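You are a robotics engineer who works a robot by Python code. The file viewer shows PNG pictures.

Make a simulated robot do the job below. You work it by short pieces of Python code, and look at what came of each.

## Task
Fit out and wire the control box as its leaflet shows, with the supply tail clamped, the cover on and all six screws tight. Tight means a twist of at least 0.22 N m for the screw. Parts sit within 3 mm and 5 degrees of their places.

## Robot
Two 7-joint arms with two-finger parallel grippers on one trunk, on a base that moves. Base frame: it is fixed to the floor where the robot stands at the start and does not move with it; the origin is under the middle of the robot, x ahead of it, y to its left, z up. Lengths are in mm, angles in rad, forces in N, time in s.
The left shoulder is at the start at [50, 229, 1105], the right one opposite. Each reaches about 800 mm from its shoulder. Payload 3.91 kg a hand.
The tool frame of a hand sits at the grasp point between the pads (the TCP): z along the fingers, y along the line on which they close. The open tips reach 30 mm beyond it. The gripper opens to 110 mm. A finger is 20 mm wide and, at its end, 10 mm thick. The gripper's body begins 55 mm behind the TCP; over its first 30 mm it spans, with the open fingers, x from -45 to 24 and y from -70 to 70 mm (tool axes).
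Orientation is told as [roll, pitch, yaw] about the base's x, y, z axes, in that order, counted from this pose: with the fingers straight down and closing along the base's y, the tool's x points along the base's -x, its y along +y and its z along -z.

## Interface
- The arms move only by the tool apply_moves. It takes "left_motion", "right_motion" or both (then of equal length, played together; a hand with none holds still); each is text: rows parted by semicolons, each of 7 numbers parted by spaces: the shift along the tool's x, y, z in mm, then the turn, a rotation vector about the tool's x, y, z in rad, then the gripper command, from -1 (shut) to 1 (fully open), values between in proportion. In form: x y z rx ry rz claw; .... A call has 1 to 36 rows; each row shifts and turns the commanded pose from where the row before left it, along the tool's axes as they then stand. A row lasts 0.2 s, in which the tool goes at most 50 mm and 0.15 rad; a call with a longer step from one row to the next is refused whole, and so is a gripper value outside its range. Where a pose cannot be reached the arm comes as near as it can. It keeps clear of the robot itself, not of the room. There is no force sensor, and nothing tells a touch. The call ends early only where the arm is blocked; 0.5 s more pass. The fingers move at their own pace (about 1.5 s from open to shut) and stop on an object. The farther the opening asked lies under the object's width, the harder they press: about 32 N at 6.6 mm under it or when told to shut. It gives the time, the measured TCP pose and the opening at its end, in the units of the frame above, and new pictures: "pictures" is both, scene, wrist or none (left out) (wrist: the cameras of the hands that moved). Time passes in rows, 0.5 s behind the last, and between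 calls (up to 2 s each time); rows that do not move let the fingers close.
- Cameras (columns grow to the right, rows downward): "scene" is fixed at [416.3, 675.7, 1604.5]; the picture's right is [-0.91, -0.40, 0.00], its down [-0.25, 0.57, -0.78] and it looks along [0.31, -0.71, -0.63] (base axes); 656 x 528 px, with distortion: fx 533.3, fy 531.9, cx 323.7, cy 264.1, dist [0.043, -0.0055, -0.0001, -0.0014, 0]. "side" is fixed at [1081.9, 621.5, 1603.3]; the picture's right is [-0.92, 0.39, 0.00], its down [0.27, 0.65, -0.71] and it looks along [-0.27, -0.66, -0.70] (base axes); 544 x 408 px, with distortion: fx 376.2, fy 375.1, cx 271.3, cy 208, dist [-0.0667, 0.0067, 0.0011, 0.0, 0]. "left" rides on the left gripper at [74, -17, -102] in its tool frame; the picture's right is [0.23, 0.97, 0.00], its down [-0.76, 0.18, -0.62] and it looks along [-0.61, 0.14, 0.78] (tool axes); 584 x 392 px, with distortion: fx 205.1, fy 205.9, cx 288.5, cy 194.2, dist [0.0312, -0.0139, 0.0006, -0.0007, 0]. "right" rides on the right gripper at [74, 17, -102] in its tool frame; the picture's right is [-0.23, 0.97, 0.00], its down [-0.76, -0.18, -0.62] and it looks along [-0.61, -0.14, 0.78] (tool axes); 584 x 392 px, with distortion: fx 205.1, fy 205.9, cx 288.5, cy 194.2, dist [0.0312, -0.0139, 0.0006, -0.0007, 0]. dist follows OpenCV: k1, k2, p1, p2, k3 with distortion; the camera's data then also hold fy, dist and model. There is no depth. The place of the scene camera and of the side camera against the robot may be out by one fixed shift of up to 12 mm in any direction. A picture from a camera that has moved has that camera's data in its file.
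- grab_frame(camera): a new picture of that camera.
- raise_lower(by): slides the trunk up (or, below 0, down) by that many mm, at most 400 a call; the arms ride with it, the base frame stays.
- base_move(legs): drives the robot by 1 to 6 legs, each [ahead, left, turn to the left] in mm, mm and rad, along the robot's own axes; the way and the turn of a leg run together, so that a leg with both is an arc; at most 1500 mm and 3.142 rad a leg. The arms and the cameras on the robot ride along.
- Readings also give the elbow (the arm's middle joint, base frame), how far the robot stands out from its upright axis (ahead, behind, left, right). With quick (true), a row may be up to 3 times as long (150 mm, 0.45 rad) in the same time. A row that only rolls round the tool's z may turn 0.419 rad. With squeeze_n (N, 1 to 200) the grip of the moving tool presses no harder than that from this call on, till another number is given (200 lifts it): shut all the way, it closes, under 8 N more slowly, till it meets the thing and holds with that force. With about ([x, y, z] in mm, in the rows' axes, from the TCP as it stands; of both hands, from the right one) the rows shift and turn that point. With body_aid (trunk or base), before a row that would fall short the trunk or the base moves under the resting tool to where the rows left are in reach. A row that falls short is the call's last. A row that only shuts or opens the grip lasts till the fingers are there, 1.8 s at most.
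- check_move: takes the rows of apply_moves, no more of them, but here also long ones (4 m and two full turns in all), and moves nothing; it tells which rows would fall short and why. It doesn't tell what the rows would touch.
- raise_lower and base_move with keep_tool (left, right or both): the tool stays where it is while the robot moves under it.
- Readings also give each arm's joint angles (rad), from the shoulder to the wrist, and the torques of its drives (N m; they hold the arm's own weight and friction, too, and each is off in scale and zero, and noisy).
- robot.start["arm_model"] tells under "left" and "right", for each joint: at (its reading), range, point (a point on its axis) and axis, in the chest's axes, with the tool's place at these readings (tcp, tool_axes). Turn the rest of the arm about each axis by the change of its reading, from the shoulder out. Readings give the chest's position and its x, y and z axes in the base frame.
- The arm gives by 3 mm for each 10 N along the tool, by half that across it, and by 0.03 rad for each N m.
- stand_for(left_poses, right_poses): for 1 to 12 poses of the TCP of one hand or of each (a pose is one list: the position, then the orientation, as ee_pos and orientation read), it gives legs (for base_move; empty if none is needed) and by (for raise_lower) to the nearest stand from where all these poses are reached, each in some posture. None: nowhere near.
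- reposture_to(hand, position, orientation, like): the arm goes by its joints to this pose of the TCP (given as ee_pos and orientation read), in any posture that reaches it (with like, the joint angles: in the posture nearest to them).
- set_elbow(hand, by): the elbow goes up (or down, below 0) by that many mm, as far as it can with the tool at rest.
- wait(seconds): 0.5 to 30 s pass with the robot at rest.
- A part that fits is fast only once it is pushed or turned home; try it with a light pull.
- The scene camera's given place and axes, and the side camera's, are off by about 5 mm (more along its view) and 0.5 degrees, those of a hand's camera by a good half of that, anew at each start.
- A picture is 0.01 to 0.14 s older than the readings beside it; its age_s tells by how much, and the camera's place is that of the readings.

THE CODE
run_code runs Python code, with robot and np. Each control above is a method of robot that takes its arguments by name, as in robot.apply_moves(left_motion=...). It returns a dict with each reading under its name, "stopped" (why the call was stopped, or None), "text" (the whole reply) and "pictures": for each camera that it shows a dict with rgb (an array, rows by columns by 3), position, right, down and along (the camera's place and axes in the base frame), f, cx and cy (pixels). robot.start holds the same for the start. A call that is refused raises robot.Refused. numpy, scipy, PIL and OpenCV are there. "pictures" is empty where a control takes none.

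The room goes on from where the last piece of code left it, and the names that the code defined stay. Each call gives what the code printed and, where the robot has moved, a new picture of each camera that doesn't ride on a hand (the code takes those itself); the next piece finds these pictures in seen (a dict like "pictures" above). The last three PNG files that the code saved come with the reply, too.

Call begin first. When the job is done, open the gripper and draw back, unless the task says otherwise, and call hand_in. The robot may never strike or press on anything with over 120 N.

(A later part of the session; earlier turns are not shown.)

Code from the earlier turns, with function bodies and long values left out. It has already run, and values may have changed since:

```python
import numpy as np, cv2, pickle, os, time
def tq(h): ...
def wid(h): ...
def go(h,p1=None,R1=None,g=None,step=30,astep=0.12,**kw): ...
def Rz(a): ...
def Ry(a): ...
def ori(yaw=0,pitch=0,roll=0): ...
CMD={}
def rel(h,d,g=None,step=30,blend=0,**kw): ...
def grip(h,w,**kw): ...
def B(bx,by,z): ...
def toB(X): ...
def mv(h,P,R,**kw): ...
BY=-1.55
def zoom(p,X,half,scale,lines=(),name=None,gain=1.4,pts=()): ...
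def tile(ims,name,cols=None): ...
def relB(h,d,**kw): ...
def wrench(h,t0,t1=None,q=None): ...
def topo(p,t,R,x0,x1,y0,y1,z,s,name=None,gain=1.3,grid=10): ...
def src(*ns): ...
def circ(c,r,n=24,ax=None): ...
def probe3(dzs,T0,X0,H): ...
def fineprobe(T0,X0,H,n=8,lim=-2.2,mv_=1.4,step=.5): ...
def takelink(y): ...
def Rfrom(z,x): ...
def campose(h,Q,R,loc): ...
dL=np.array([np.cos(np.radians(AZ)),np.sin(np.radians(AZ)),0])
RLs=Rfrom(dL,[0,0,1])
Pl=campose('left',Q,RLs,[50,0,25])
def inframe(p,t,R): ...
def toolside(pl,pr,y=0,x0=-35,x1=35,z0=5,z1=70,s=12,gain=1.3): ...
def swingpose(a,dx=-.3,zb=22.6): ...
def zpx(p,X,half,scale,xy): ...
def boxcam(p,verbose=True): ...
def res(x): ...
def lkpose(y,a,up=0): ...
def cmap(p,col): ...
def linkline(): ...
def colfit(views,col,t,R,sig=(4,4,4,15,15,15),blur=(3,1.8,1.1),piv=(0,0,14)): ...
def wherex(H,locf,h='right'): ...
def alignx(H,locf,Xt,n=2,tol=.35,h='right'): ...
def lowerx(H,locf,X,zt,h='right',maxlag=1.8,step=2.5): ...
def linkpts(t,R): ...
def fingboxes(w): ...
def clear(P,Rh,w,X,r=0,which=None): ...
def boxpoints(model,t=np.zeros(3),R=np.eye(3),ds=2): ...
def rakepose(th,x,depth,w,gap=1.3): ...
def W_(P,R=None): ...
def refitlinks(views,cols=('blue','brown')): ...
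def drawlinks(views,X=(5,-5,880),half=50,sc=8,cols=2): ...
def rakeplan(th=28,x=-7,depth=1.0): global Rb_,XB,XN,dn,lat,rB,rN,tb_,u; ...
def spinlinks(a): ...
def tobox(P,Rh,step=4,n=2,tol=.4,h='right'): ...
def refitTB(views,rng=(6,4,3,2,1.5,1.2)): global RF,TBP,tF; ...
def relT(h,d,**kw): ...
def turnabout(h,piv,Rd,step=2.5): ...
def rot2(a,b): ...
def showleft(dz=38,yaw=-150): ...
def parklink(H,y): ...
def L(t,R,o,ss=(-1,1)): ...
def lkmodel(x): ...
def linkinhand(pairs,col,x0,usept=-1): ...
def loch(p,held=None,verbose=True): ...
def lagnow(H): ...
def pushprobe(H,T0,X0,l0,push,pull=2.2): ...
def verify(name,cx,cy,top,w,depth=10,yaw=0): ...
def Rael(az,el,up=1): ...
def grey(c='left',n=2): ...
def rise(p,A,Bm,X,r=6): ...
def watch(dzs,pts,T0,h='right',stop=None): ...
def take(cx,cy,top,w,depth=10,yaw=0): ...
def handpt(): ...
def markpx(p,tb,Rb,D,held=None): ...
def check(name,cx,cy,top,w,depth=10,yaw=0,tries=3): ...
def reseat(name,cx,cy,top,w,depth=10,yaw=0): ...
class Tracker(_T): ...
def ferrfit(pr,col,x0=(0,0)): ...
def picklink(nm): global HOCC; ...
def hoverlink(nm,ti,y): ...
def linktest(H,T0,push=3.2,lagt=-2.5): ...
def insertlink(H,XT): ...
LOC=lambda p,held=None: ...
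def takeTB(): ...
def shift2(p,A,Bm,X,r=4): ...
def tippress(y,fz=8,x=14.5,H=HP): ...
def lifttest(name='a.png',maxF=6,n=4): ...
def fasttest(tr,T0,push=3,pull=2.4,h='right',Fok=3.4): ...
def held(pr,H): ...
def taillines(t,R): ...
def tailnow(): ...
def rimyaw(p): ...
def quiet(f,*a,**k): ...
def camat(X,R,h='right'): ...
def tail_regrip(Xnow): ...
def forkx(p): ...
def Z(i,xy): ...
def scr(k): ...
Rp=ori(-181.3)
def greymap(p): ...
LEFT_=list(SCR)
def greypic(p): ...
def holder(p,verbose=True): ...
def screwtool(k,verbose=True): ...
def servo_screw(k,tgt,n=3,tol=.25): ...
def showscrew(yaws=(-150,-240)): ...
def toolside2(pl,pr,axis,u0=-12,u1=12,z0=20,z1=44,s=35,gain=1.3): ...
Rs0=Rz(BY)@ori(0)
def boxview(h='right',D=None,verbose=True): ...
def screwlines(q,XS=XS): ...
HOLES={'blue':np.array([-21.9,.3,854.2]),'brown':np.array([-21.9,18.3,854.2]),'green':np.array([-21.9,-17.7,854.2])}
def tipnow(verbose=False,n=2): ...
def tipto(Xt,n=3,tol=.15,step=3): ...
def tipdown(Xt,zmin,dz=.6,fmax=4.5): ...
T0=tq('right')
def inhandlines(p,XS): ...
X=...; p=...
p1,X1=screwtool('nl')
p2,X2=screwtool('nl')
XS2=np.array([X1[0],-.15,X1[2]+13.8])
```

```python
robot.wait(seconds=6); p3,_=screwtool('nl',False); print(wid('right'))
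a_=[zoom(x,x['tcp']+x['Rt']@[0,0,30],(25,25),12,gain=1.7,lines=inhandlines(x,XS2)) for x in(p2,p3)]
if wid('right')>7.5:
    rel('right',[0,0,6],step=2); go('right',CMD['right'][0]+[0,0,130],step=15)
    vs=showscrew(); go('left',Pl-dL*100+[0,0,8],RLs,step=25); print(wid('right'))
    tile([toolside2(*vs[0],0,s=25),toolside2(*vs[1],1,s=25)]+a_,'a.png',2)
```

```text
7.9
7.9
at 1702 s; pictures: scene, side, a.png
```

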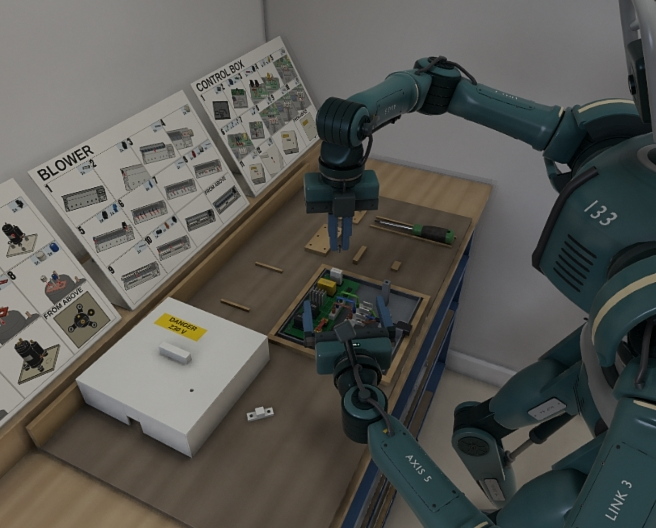

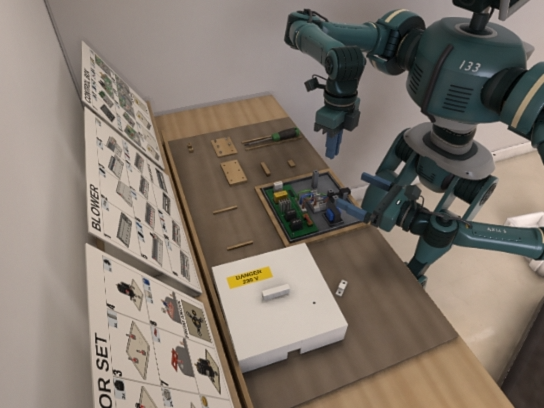

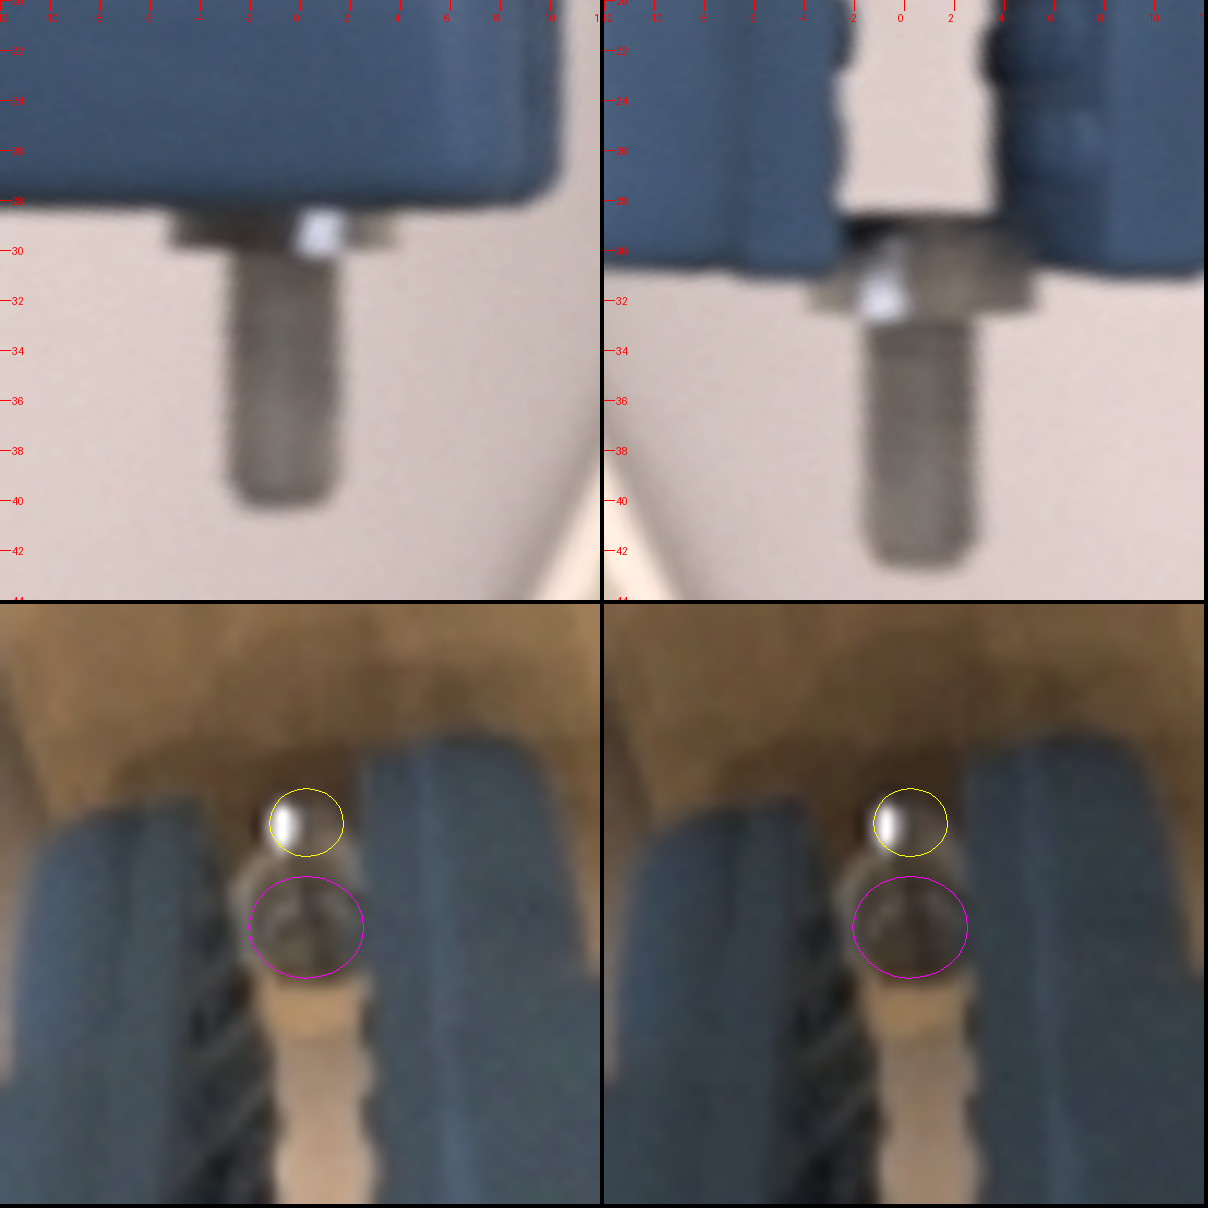

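```python
XS=np.array([0,-.15,40.9])
go('left',Pl-dL*150+[0,0,60],RLs,step=30)
mv('right',B(-22,0,1000),Rs0); go('right',B(-22,0.3,854.2+41+12),Rs0,step=15)
Xt=np.array([-21.75,.4,854.2])
q,X=tipto(Xt+[0,0,7],step=4,n=1); q,X=tipto(Xt+[0,0,4.0],n=4)
q,X=tipdown(Xt,849.5)
zoom(q,[-24,0,860],(40,35),13,lines=screwlines(q,XS)+[(circ(X,2.7),(0,255,0)) for X in HOLES.values()],name='a.png',gain=1.8)
```

```text
tip at [-21.08   0.24 861.99]
tip at [-22.45   0.39 857.47]
[-22.58  -0.18 857.4 ] lag 0.52 F [0.9 1.1 0.7]
[-20.74   0.38 856.81] lag 0.53 F [ 0.9  2.7 -0.3]
[-21.18   0.48 856.35] lag 0.67 F [-0.2 -0.3  0.6]
[-21.31   0.15 855.76] lag 0.68 F [ 1.2  3.2 -0.6]
[-21.33   0.13 855.21] lag 0.73 F [0.4 2.4 0.8]
[-21.67   0.88 854.67] lag 0.79 F [0.3 2.  0.1]
[-21.53   0.42 853.66] lag 0.38 F [ 0.5  0.3 -0.5]
[-21.31   0.25 853.31] lag 0.63 F [0.4 0.8 0.7]
[-21.22   0.23 852.88] lag 0.80 F [ 0.6  2.5 -1.1]
[-21.25   0.22 852.87] lag 1.39 F [-2.1 -0.4 -3.1]
at 1720 s; pictures: scene, side, a.png
```

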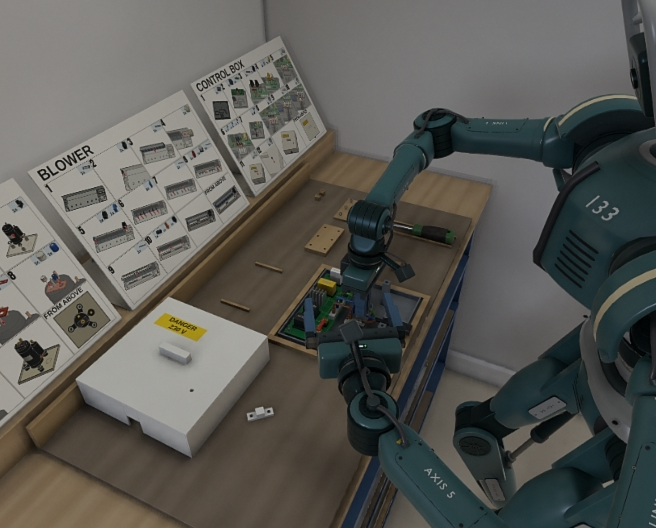

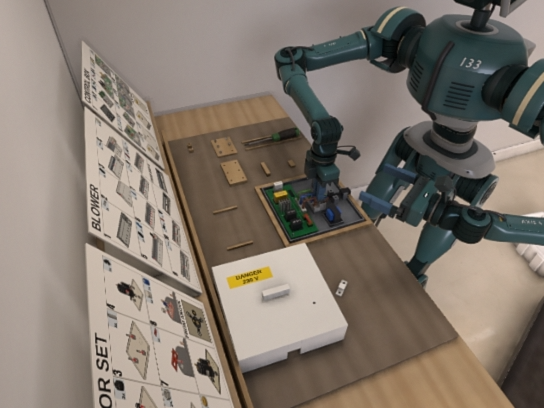

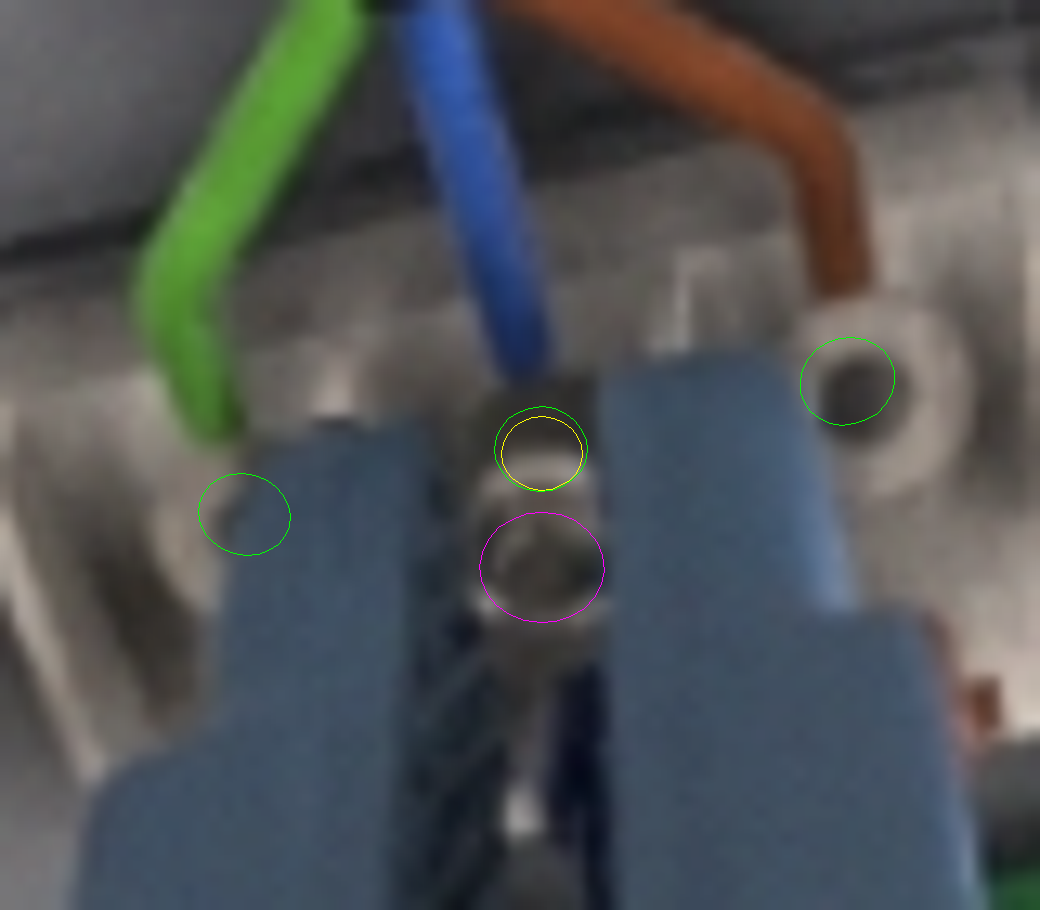

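```python
rel('right',[0,0,1.0],step=2); q0,X=tipnow(); print(X.round(2))
grip('right',13); q1,X=tipnow(); print(X.round(2),wid('right'))
rel('right',[0,0,25],step=5); q2,_=tipnow()
tile([zoom(q,[-24,0,860],(32,32),9,lines=[(circ(X,2.7),(0,255,0)) for X in HOLES.values()],gain=1.8) for q in(q0,q1,q2)],'a.png',3)
```

```text
[-21.48   0.19 852.89]
[-21.69   0.16 852.94] 13.0
at 1722 s; pictures: scene, side, a.png
```

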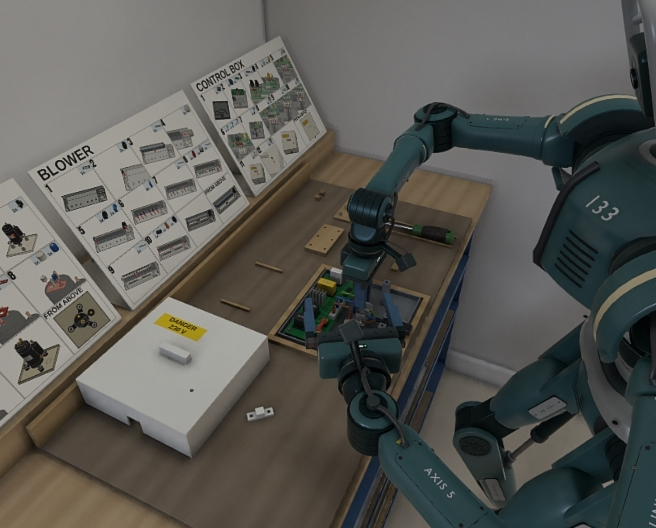

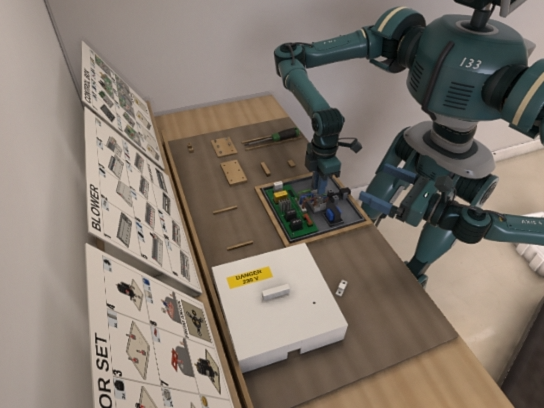

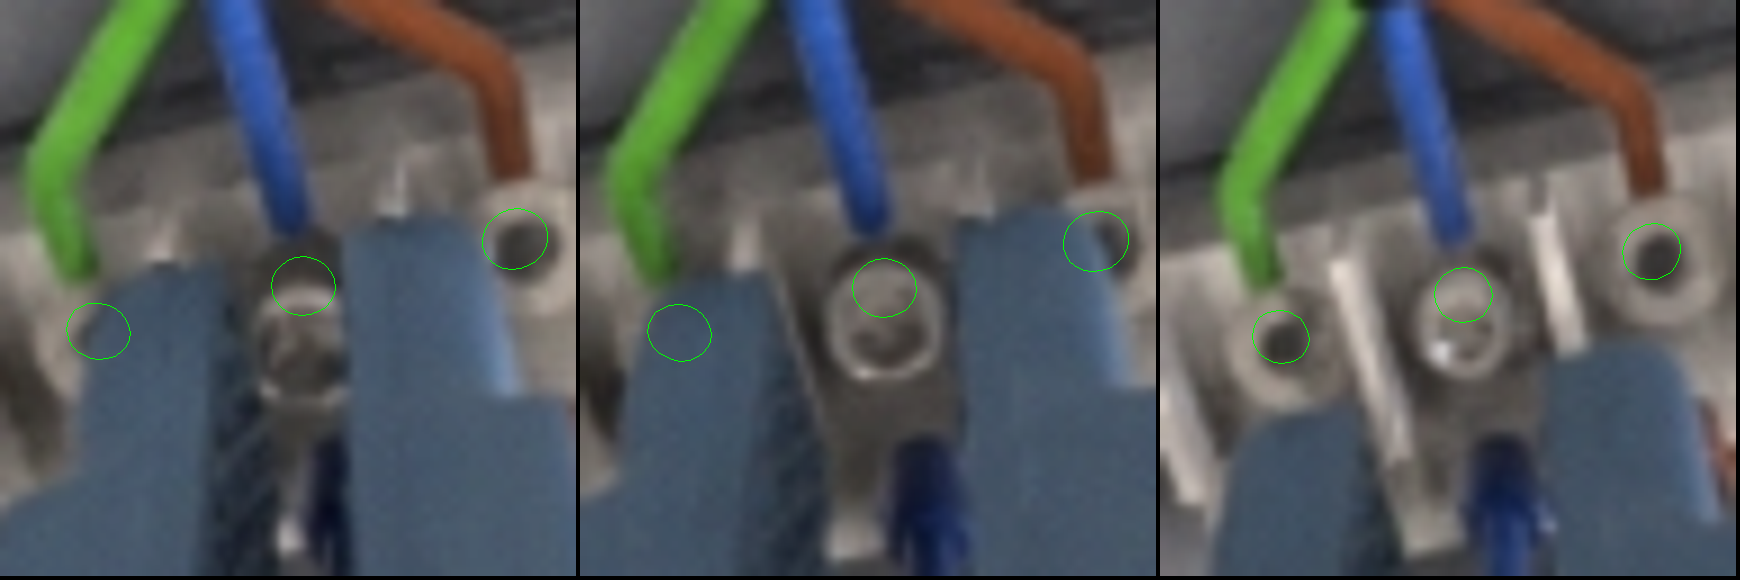

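```python
def pickscrew(k,ztop=27.2):
    c=CMD['right'][0]; go('right',[c[0],c[1],max(c[2],990)],step=20)
    mv('right',scr(k)+[0,0,110],Rp); grip('right',16); go('right',scr(k)+[0,0,38],Rp,step=12)
    p,X=quiet(servo_screw,k,[0,-.2,31],n=1); relT('right',(X-[0,-.2,ztop])*[.6,.6,1],step=2); robot.wait(seconds=.5); p,X=screwtool(k,False)
    for i in range(4):
        d=X-[0,-.2,ztop]; print(X.round(2))
        if abs(d[2])<.3 and abs(d[1])<.4 and abs(d[0])<1.5: break
        relT('right',d*[0,.6,.7],step=2); robot.wait(seconds=.5); p,X=screwtool(k,False)
    LEFT_.remove(k)
    grip('right',0,squeeze_n=12); robot.wait(seconds=.5); p1,X1=screwtool(k); w=wid('right')
    rel('right',[0,0,3.5],step=2); p2,X2=screwtool(k,False); print(w,wid('right'))
    xs=np.array([X1[0]-.3,-.15,X1[2]+13.6]); print('XS',xs.round(2))
    tile([zoom(x,x['tcp']+x['Rt']@[0,0,30],(25,25),12,gain=1.7,lines=inhandlines(x,xs)) for x in(p,p1,p2)],'a.png',3)
    return xs
XS=pickscrew('nm')
```

```text
[ 0.14  0.35 26.59]
[ 0.03  0.46 26.94]
[ 0.05  0.45 26.91]
[-0.4  -0.51 26.89]
pnp 4 marks, shift [ 0.72 -0.77  0.62  0.01 -0.01  0.14] max res 0.23 []
head top in tool [-0.39 -0.01 27.61]
8.0 8.0
XS [-0.69 -0.15 41.21]
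at 1740 s; pictures: scene, side, a.png
```

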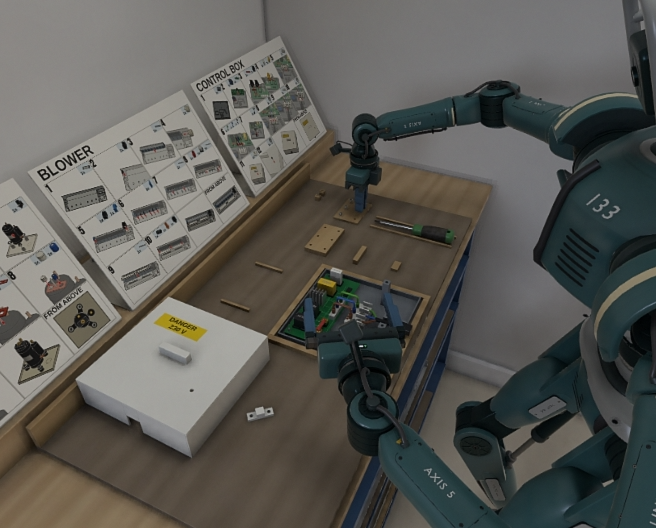

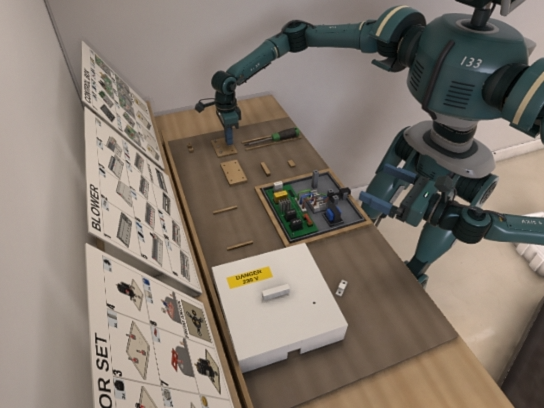

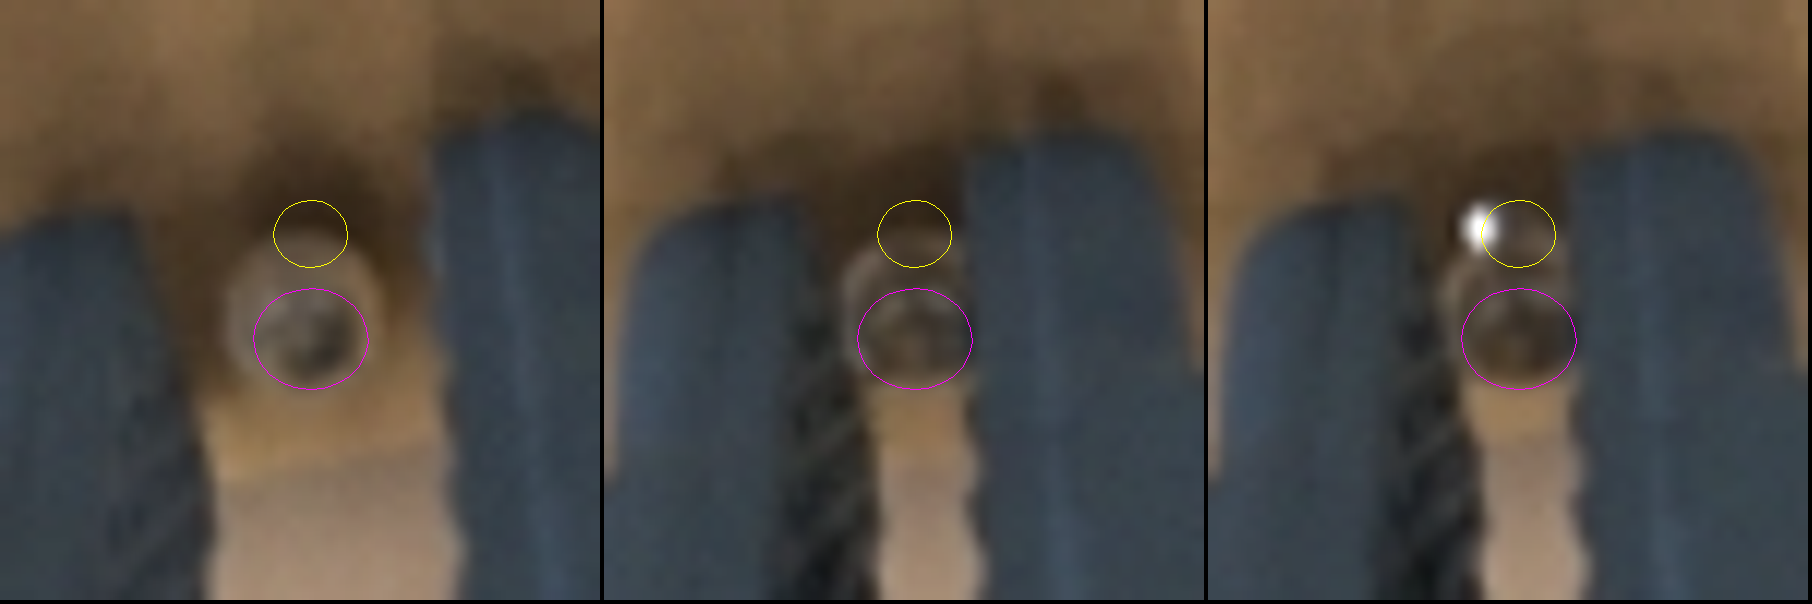

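```python
rel('right',[0,0,6],step=2); go('right',CMD['right'][0]+[0,0,130],step=15)
vs=showscrew(); go('left',Pl-dL*100+[0,0,8],RLs,step=25); print(wid('right'))
tile([toolside2(*vs[0],0,s=30),toolside2(*vs[1],1,s=30)],'a.png',2)
```

```text
7.9
at 1756 s; pictures: scene, side, a.png
```

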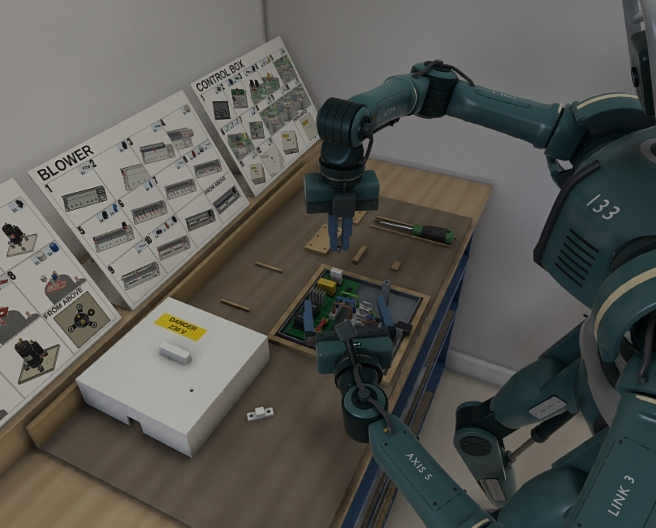

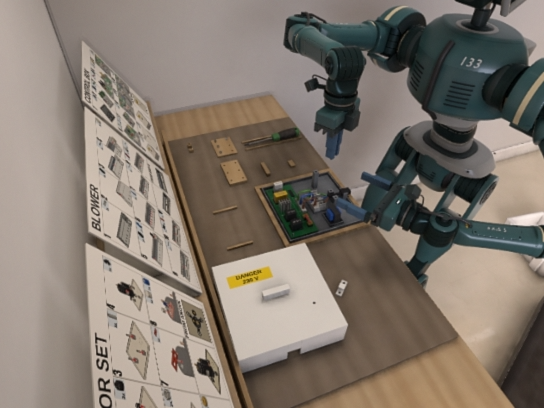

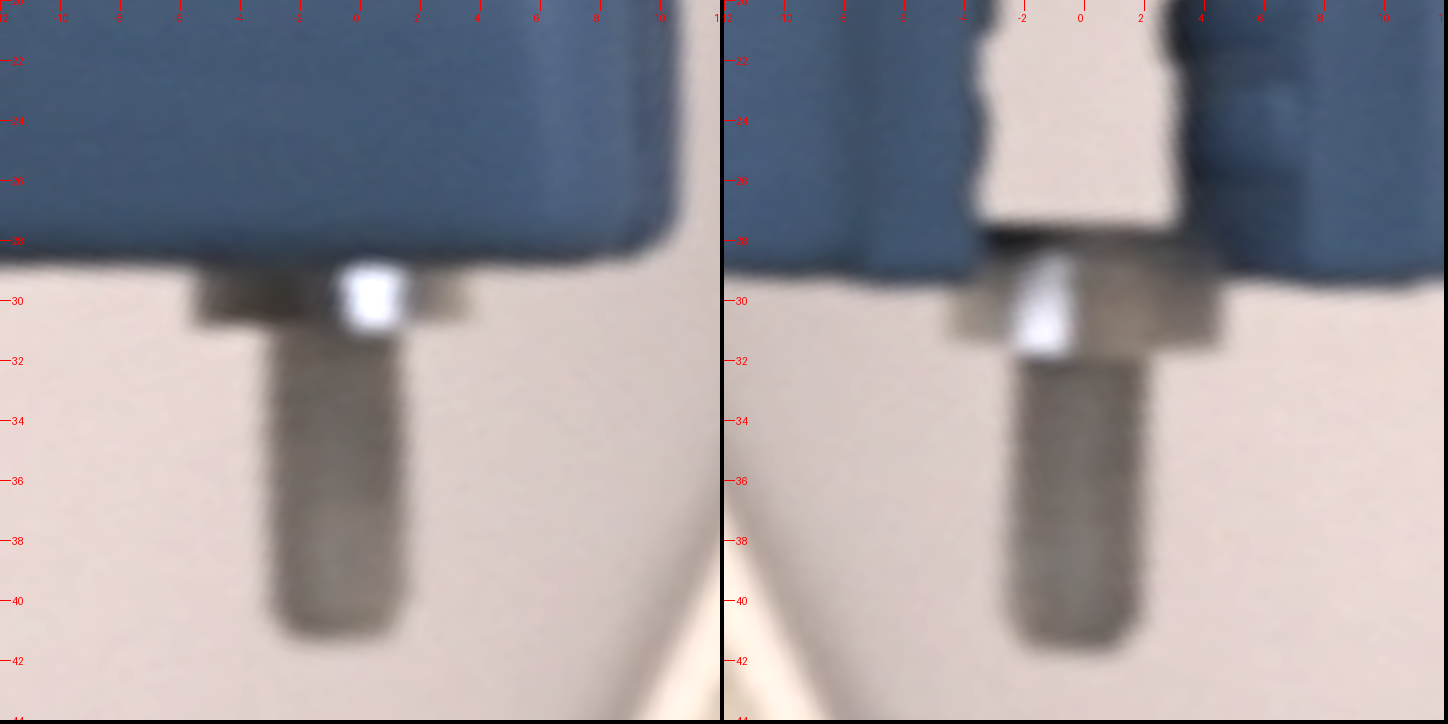

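```python
XS=np.array([-.2,-.55,41.4])
def putscrew(Xt,zmin=849.5):
    mv('right',B(Xt[0],Xt[1],max(1000,Xt[2]+100)),Rs0); go('right',B(Xt[0],Xt[1],Xt[2]+41+12),Rs0,step=15)
    q,X=tipto(Xt+[0,0,7],step=4,n=1); q,X=tipto(Xt+[0,0,4.5],n=2,tol=.3)
    q,X=tipdown(Xt,zmin)
    zoom(q,Xt+[-2,0,6],(40,35),11,lines=screwlines(q,XS)+[(circ(Xt,2.7),(0,255,0))],name='a.png',gain=1.8); return q,X
def tipdown(Xt,zmin,dz=.6,fmax=4.5):
    T0=tq('right'); q,X=tipnow(); z0=X[2]; gone=0
    while z0-gone>zmin:
        d=(np.array(Xt)-X)[:2]; d=np.where(np.abs(d)>.2,np.clip(d*.45,-.35,.35),0) if X[2]>Xt[2]+.3 else [0,0]
        relB('right',np.r_[d,-dz],step=2); gone+=dz; q,X=tipnow(); F=wrench('right',T0)[0]; lag=X[2]-(z0-gone)
        print(X.round(2),'lag %.2f'%lag,'F',F.round(1))
        if lag>1.3 and F[2]<-fmax*.6 or lag>2: break
    return q,X
go('left',Pl-dL*150+[0,0,60],RLs,step=30)
q,X=putscrew(np.array([-21.7,18.35,854.2]))
```

```text
tip at [-22.47  17.95 861.64]
tip at [-21.08  18.95 858.77]
[-21.71  18.88 858.35] lag 0.18 F [-0.5 -1.4 -0.8]
[-21.71  17.93 857.67] lag 0.10 F [-0.3 -1.5  0.2]
[-21.66  17.65 857.7 ] lag 0.73 F [ 0.3 -0.6 -0.1]
[-21.89  18.22 857.2 ] lag 0.83 F [ 0.1  1.1 -1.3]
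[-21.94  18.46 855.68] lag -0.09 F [ 0.8 -0.6  0.4]
[-21.32  18.21 855.6 ] lag 0.43 F [-0.7  0.7 -0.2]
[-21.44  18.29 855.01] lag 0.44 F [ 0.2  1.3 -1.3]
[-21.44  18.26 854.54] lag 0.57 F [-0.   0.5 -0.3]
[-21.42  18.26 853.95] lag 0.58 F [ 0.1  1.2 -1.4]
[-21.46  18.28 853.53] lag 0.76 F [ 0.   0.6 -0.4]
[-21.42  18.29 852.85] lag 0.68 F [ 0.5  1.5 -1.4]
[-21.48  18.28 852.42] lag 0.85 F [ 0.6  1.6 -4.3]
[-21.48  18.3  852.28] lag 1.31 F [ 0.   1.2 -2.8]
at 1773 s; pictures: scene, side, a.png
```

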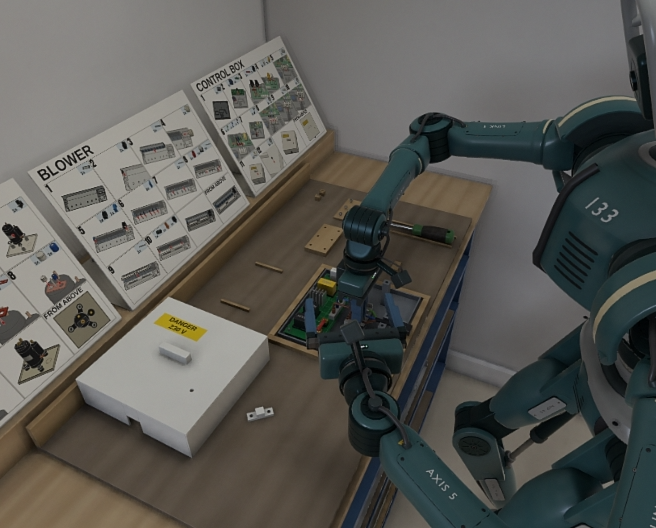

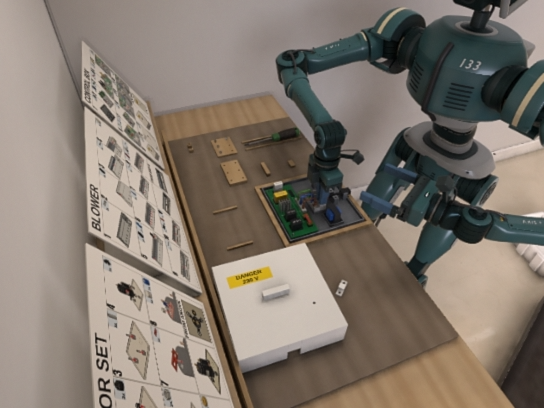

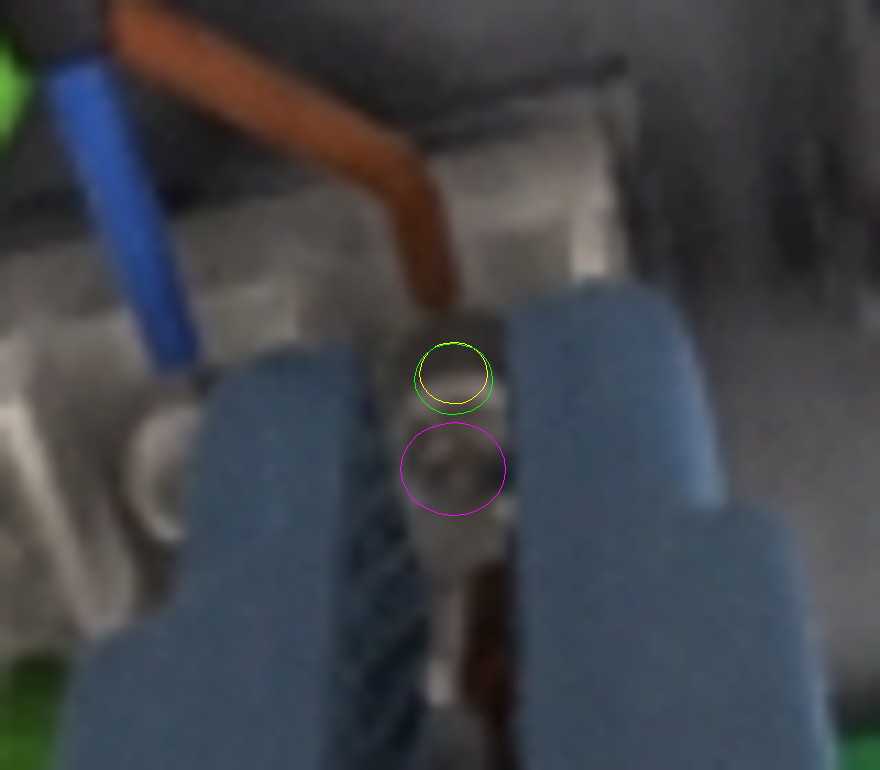

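```python
def letgo(Xt):
    rel('right',[0,0,1.0],step=2); grip('right',13); q1,X=tipnow(); rel('right',[0,0,25],step=5); q2,_=tipnow()
    tile([zoom(q,Xt+[-2,0,6],(36,32),9,gain=1.8) for q in(q1,q2)],'b.png',2)
letgo(np.array([-21.7,10,854.2]))
XS=pickscrew('nr')
```

```text
[-0.15 -0.42 27.48]
pnp 3 marks, shift [-1.15 -0.35  0.64  0.01 -0.   -0.17] max res 0.25 []
head top in tool [-0.08 -0.08 26.57]
8.5 7.8
XS [-0.38 -0.15 40.17]
at 1788 s; pictures: scene, side, b.png, a.png
```

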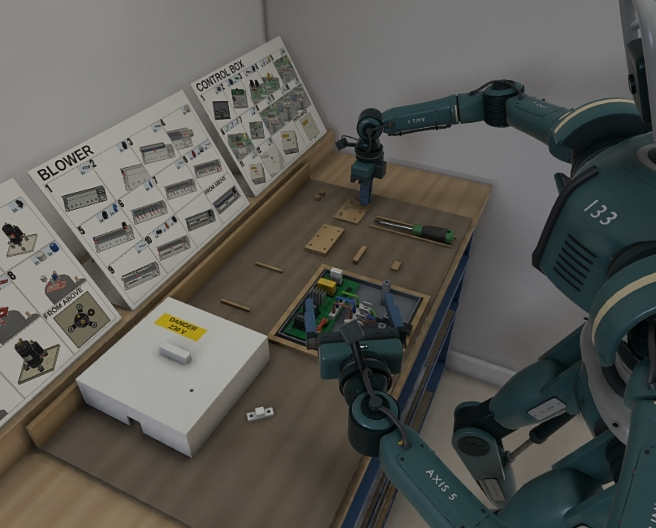

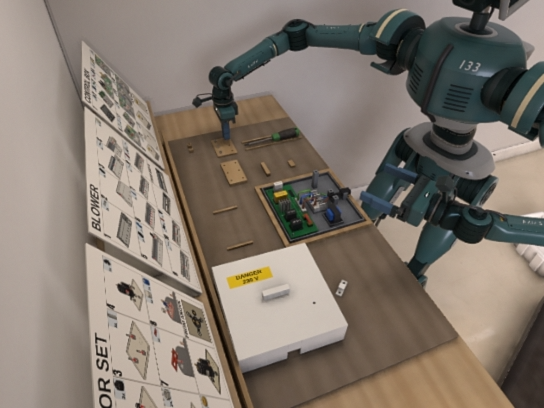

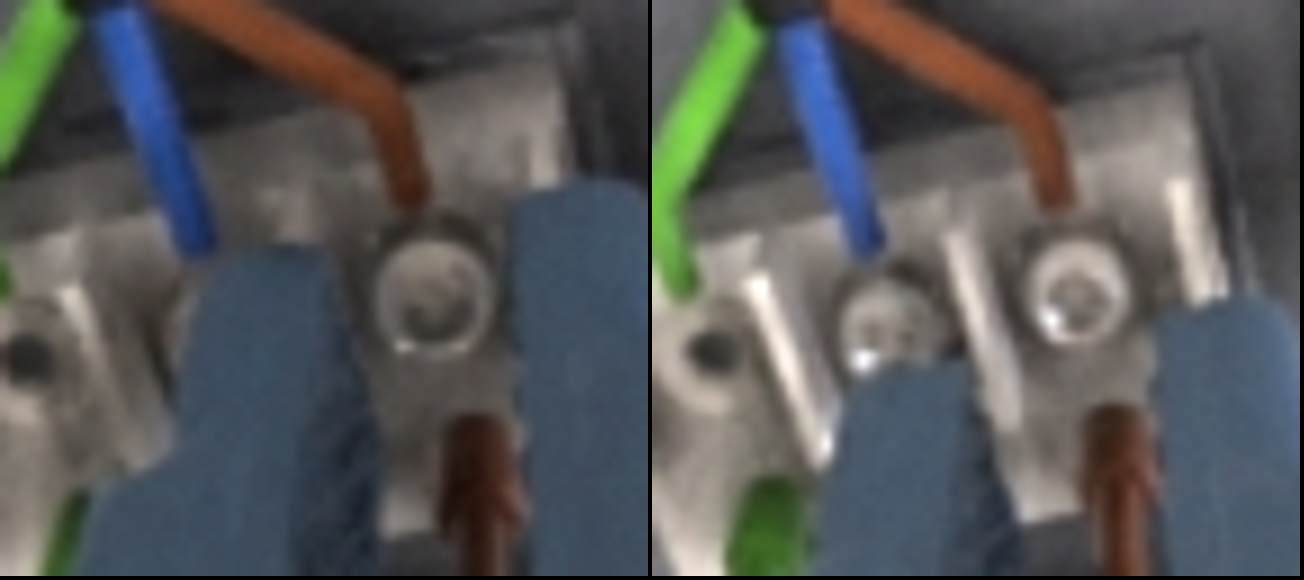

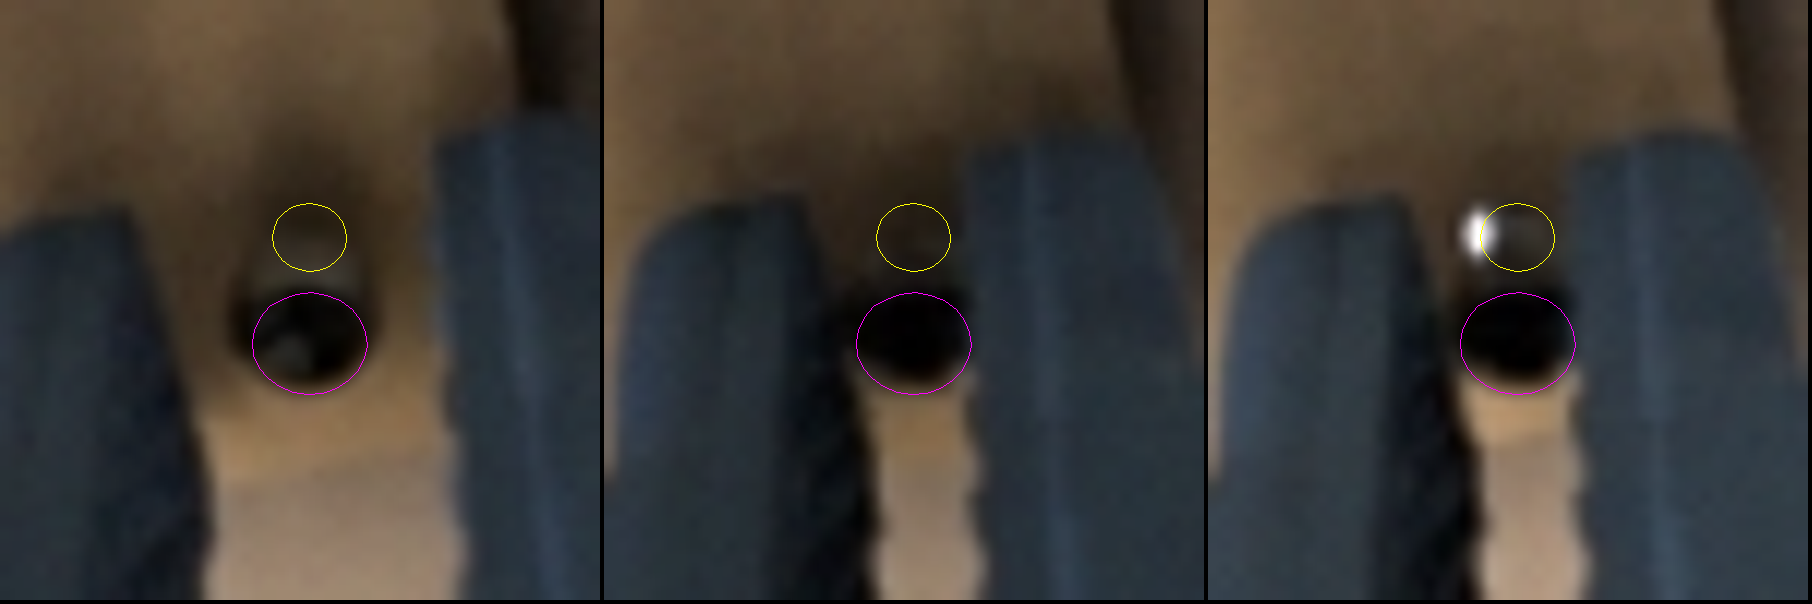

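```python
print(wid('right'))
rel('right',[0,0,6],step=2); go('right',CMD['right'][0]+[0,0,130],step=15)
vs=showscrew(); go('left',Pl-dL*100+[0,0,8],RLs,step=25); print(wid('right'))
tile([toolside2(*vs[0],0,s=30),toolside2(*vs[1],1,s=30)],'a.png',2)
```

```text
7.8
!! dev right [-3.9 -0.6 -1. ] [ 0.04 -0.06 -0.49]
7.8
at 1805 s; pictures: scene, side, a.png
```

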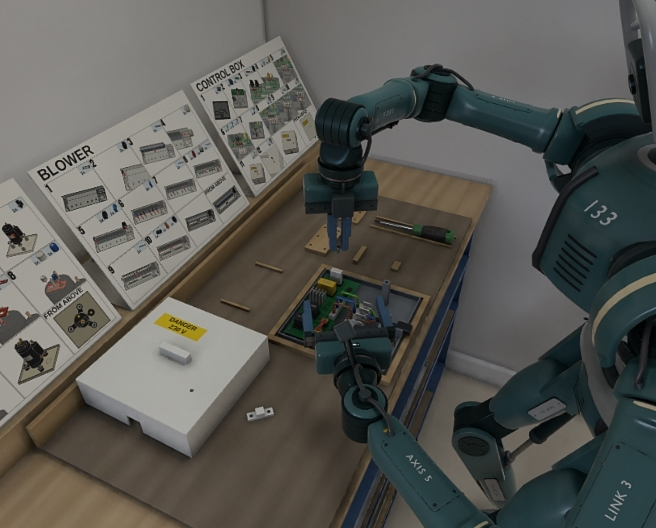

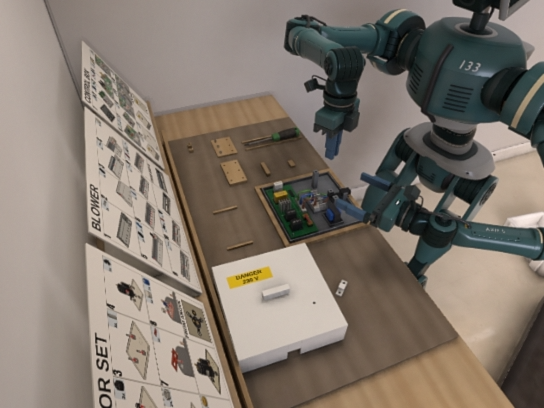

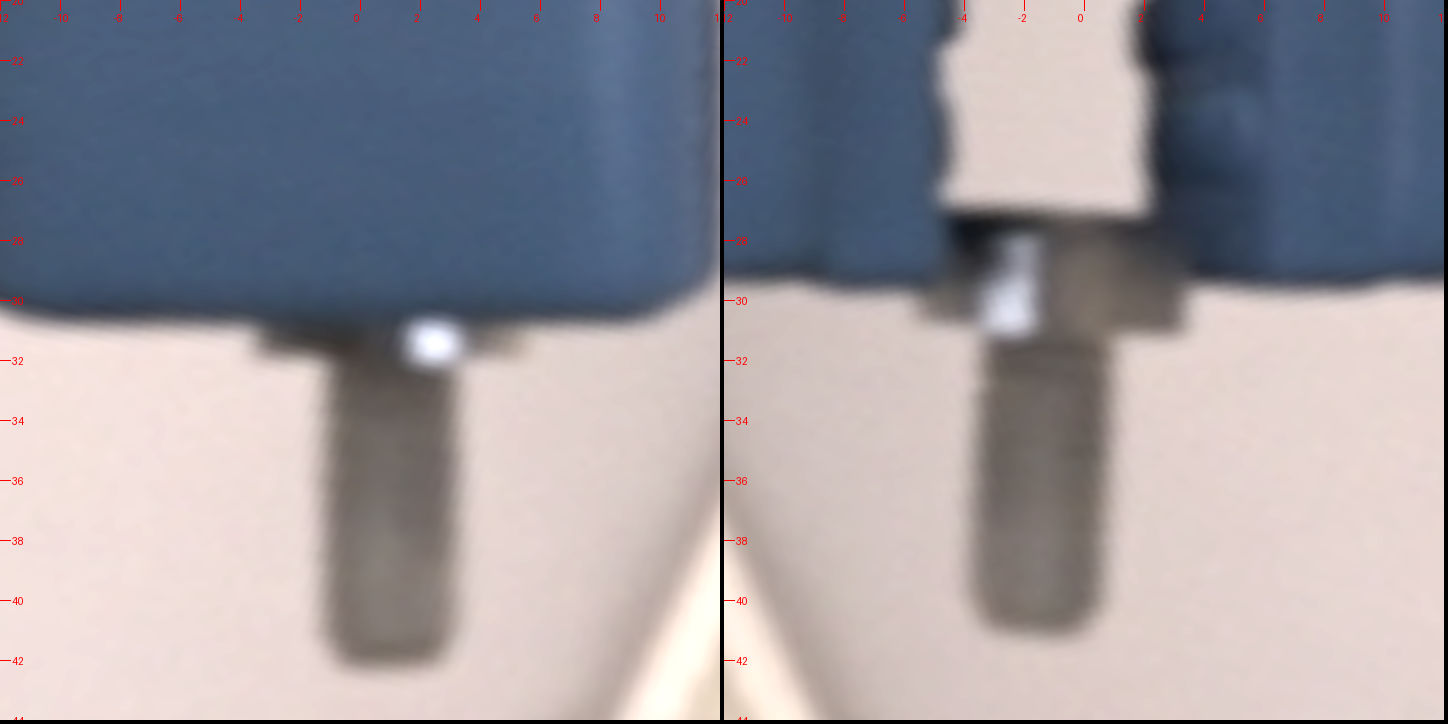

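```python
XS=np.array([0,-.65,40.7])
go('left',Pl-dL*150+[0,0,60],RLs,step=30)
q,X=putscrew(np.array([-21.7,-17.65,854.2]))
```

```text
tip at [-21.64 -17.33 862.48]
tip at [-22.3  -17.73 857.83]
[-22.18 -17.1  857.87] lag 0.63 F [-0.8 -2.1 -0.1]
[-21.76 -17.62 857.48] lag 0.85 F [-0.3 -1.8 -1.4]
[-21.62 -18.04 856.82] lag 0.78 F [-0.6 -1.  -0.8]
[-20.98 -17.8  856.36] lag 0.93 F [-0.3  0.4 -1.4]
[-21.51 -17.28 855.83] lag 1.00 F [-1.2  0.1 -1. ]
[-22.11 -17.05 855.18] lag 0.95 F [-0.4  0.4 -1.5]
[-21.4  -17.34 854.55] lag 0.91 F [-0.3 -2.2  0.6]
[-20.78 -17.52 854.21] lag 1.17 F [ 0.1  0.4 -2. ]
[-20.95 -17.54 853.73] lag 1.29 F [-0.4  0.2 -1.1]
[-21.79 -17.77 852.95] lag 1.12 F [-1.5 -2.8 -1.3]
[-21.82 -17.82 852.9 ] lag 1.67 F [-0.4  0.4 -4.8]
at 1823 s; pictures: scene, side, a.png
```

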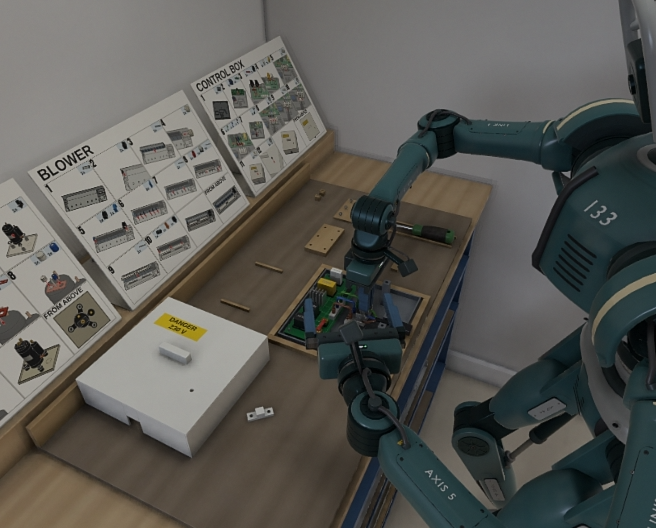

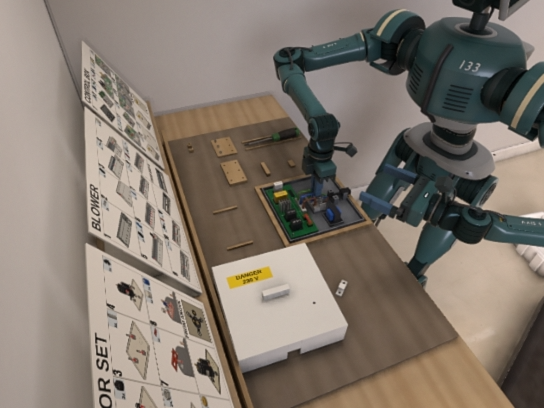

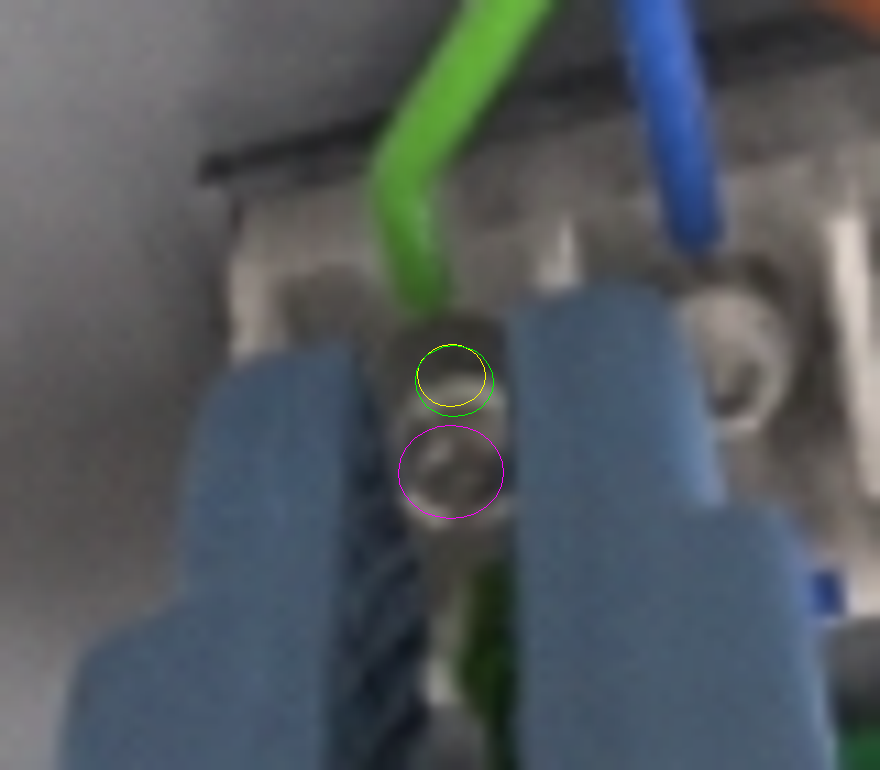

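```python
letgo(np.array([-21.7,-10,854.2]))
grip('right',50)
Rv2=Rz(BY)@Ry(6)@ori(0); Pv2=camat(B(-24,0,1008),Rv2); print(toB(Pv2))
go('right',Pv2+[0,0,22],Rv2,step=10); qa=boxview()
Rv3=Rz(BY)@ori(0); go('right',B(15,-17,925),Rv3,step=10); qa=boxview()
go('right',B(-70,-17,925),Rv3,step=10); qb=boxview()
I3=np.eye(3)
tile([topo(q,np.zeros(3),I3,-40,-5,-32,32,863,13,gain=1.3,grid=5) for q in(qa,qb)],'a.png',1)
```

```text
[ 38.932717   -17.         898.82366039]
pnp 6 marks, shift [-0.39 -0.8  -0.51  0.03  0.05  0.49] max res 0.29 []
pnp 5 marks, shift [ 0.98 -1.06 -0.48  0.01  0.04  0.47] max res 0.19 []
pnp 2 marks, shift [ 0.32 -0.13  0.31 -0.    0.01  0.25] max res 0.1 []
at 1832 s; pictures: scene, side, b.png, a.png
```

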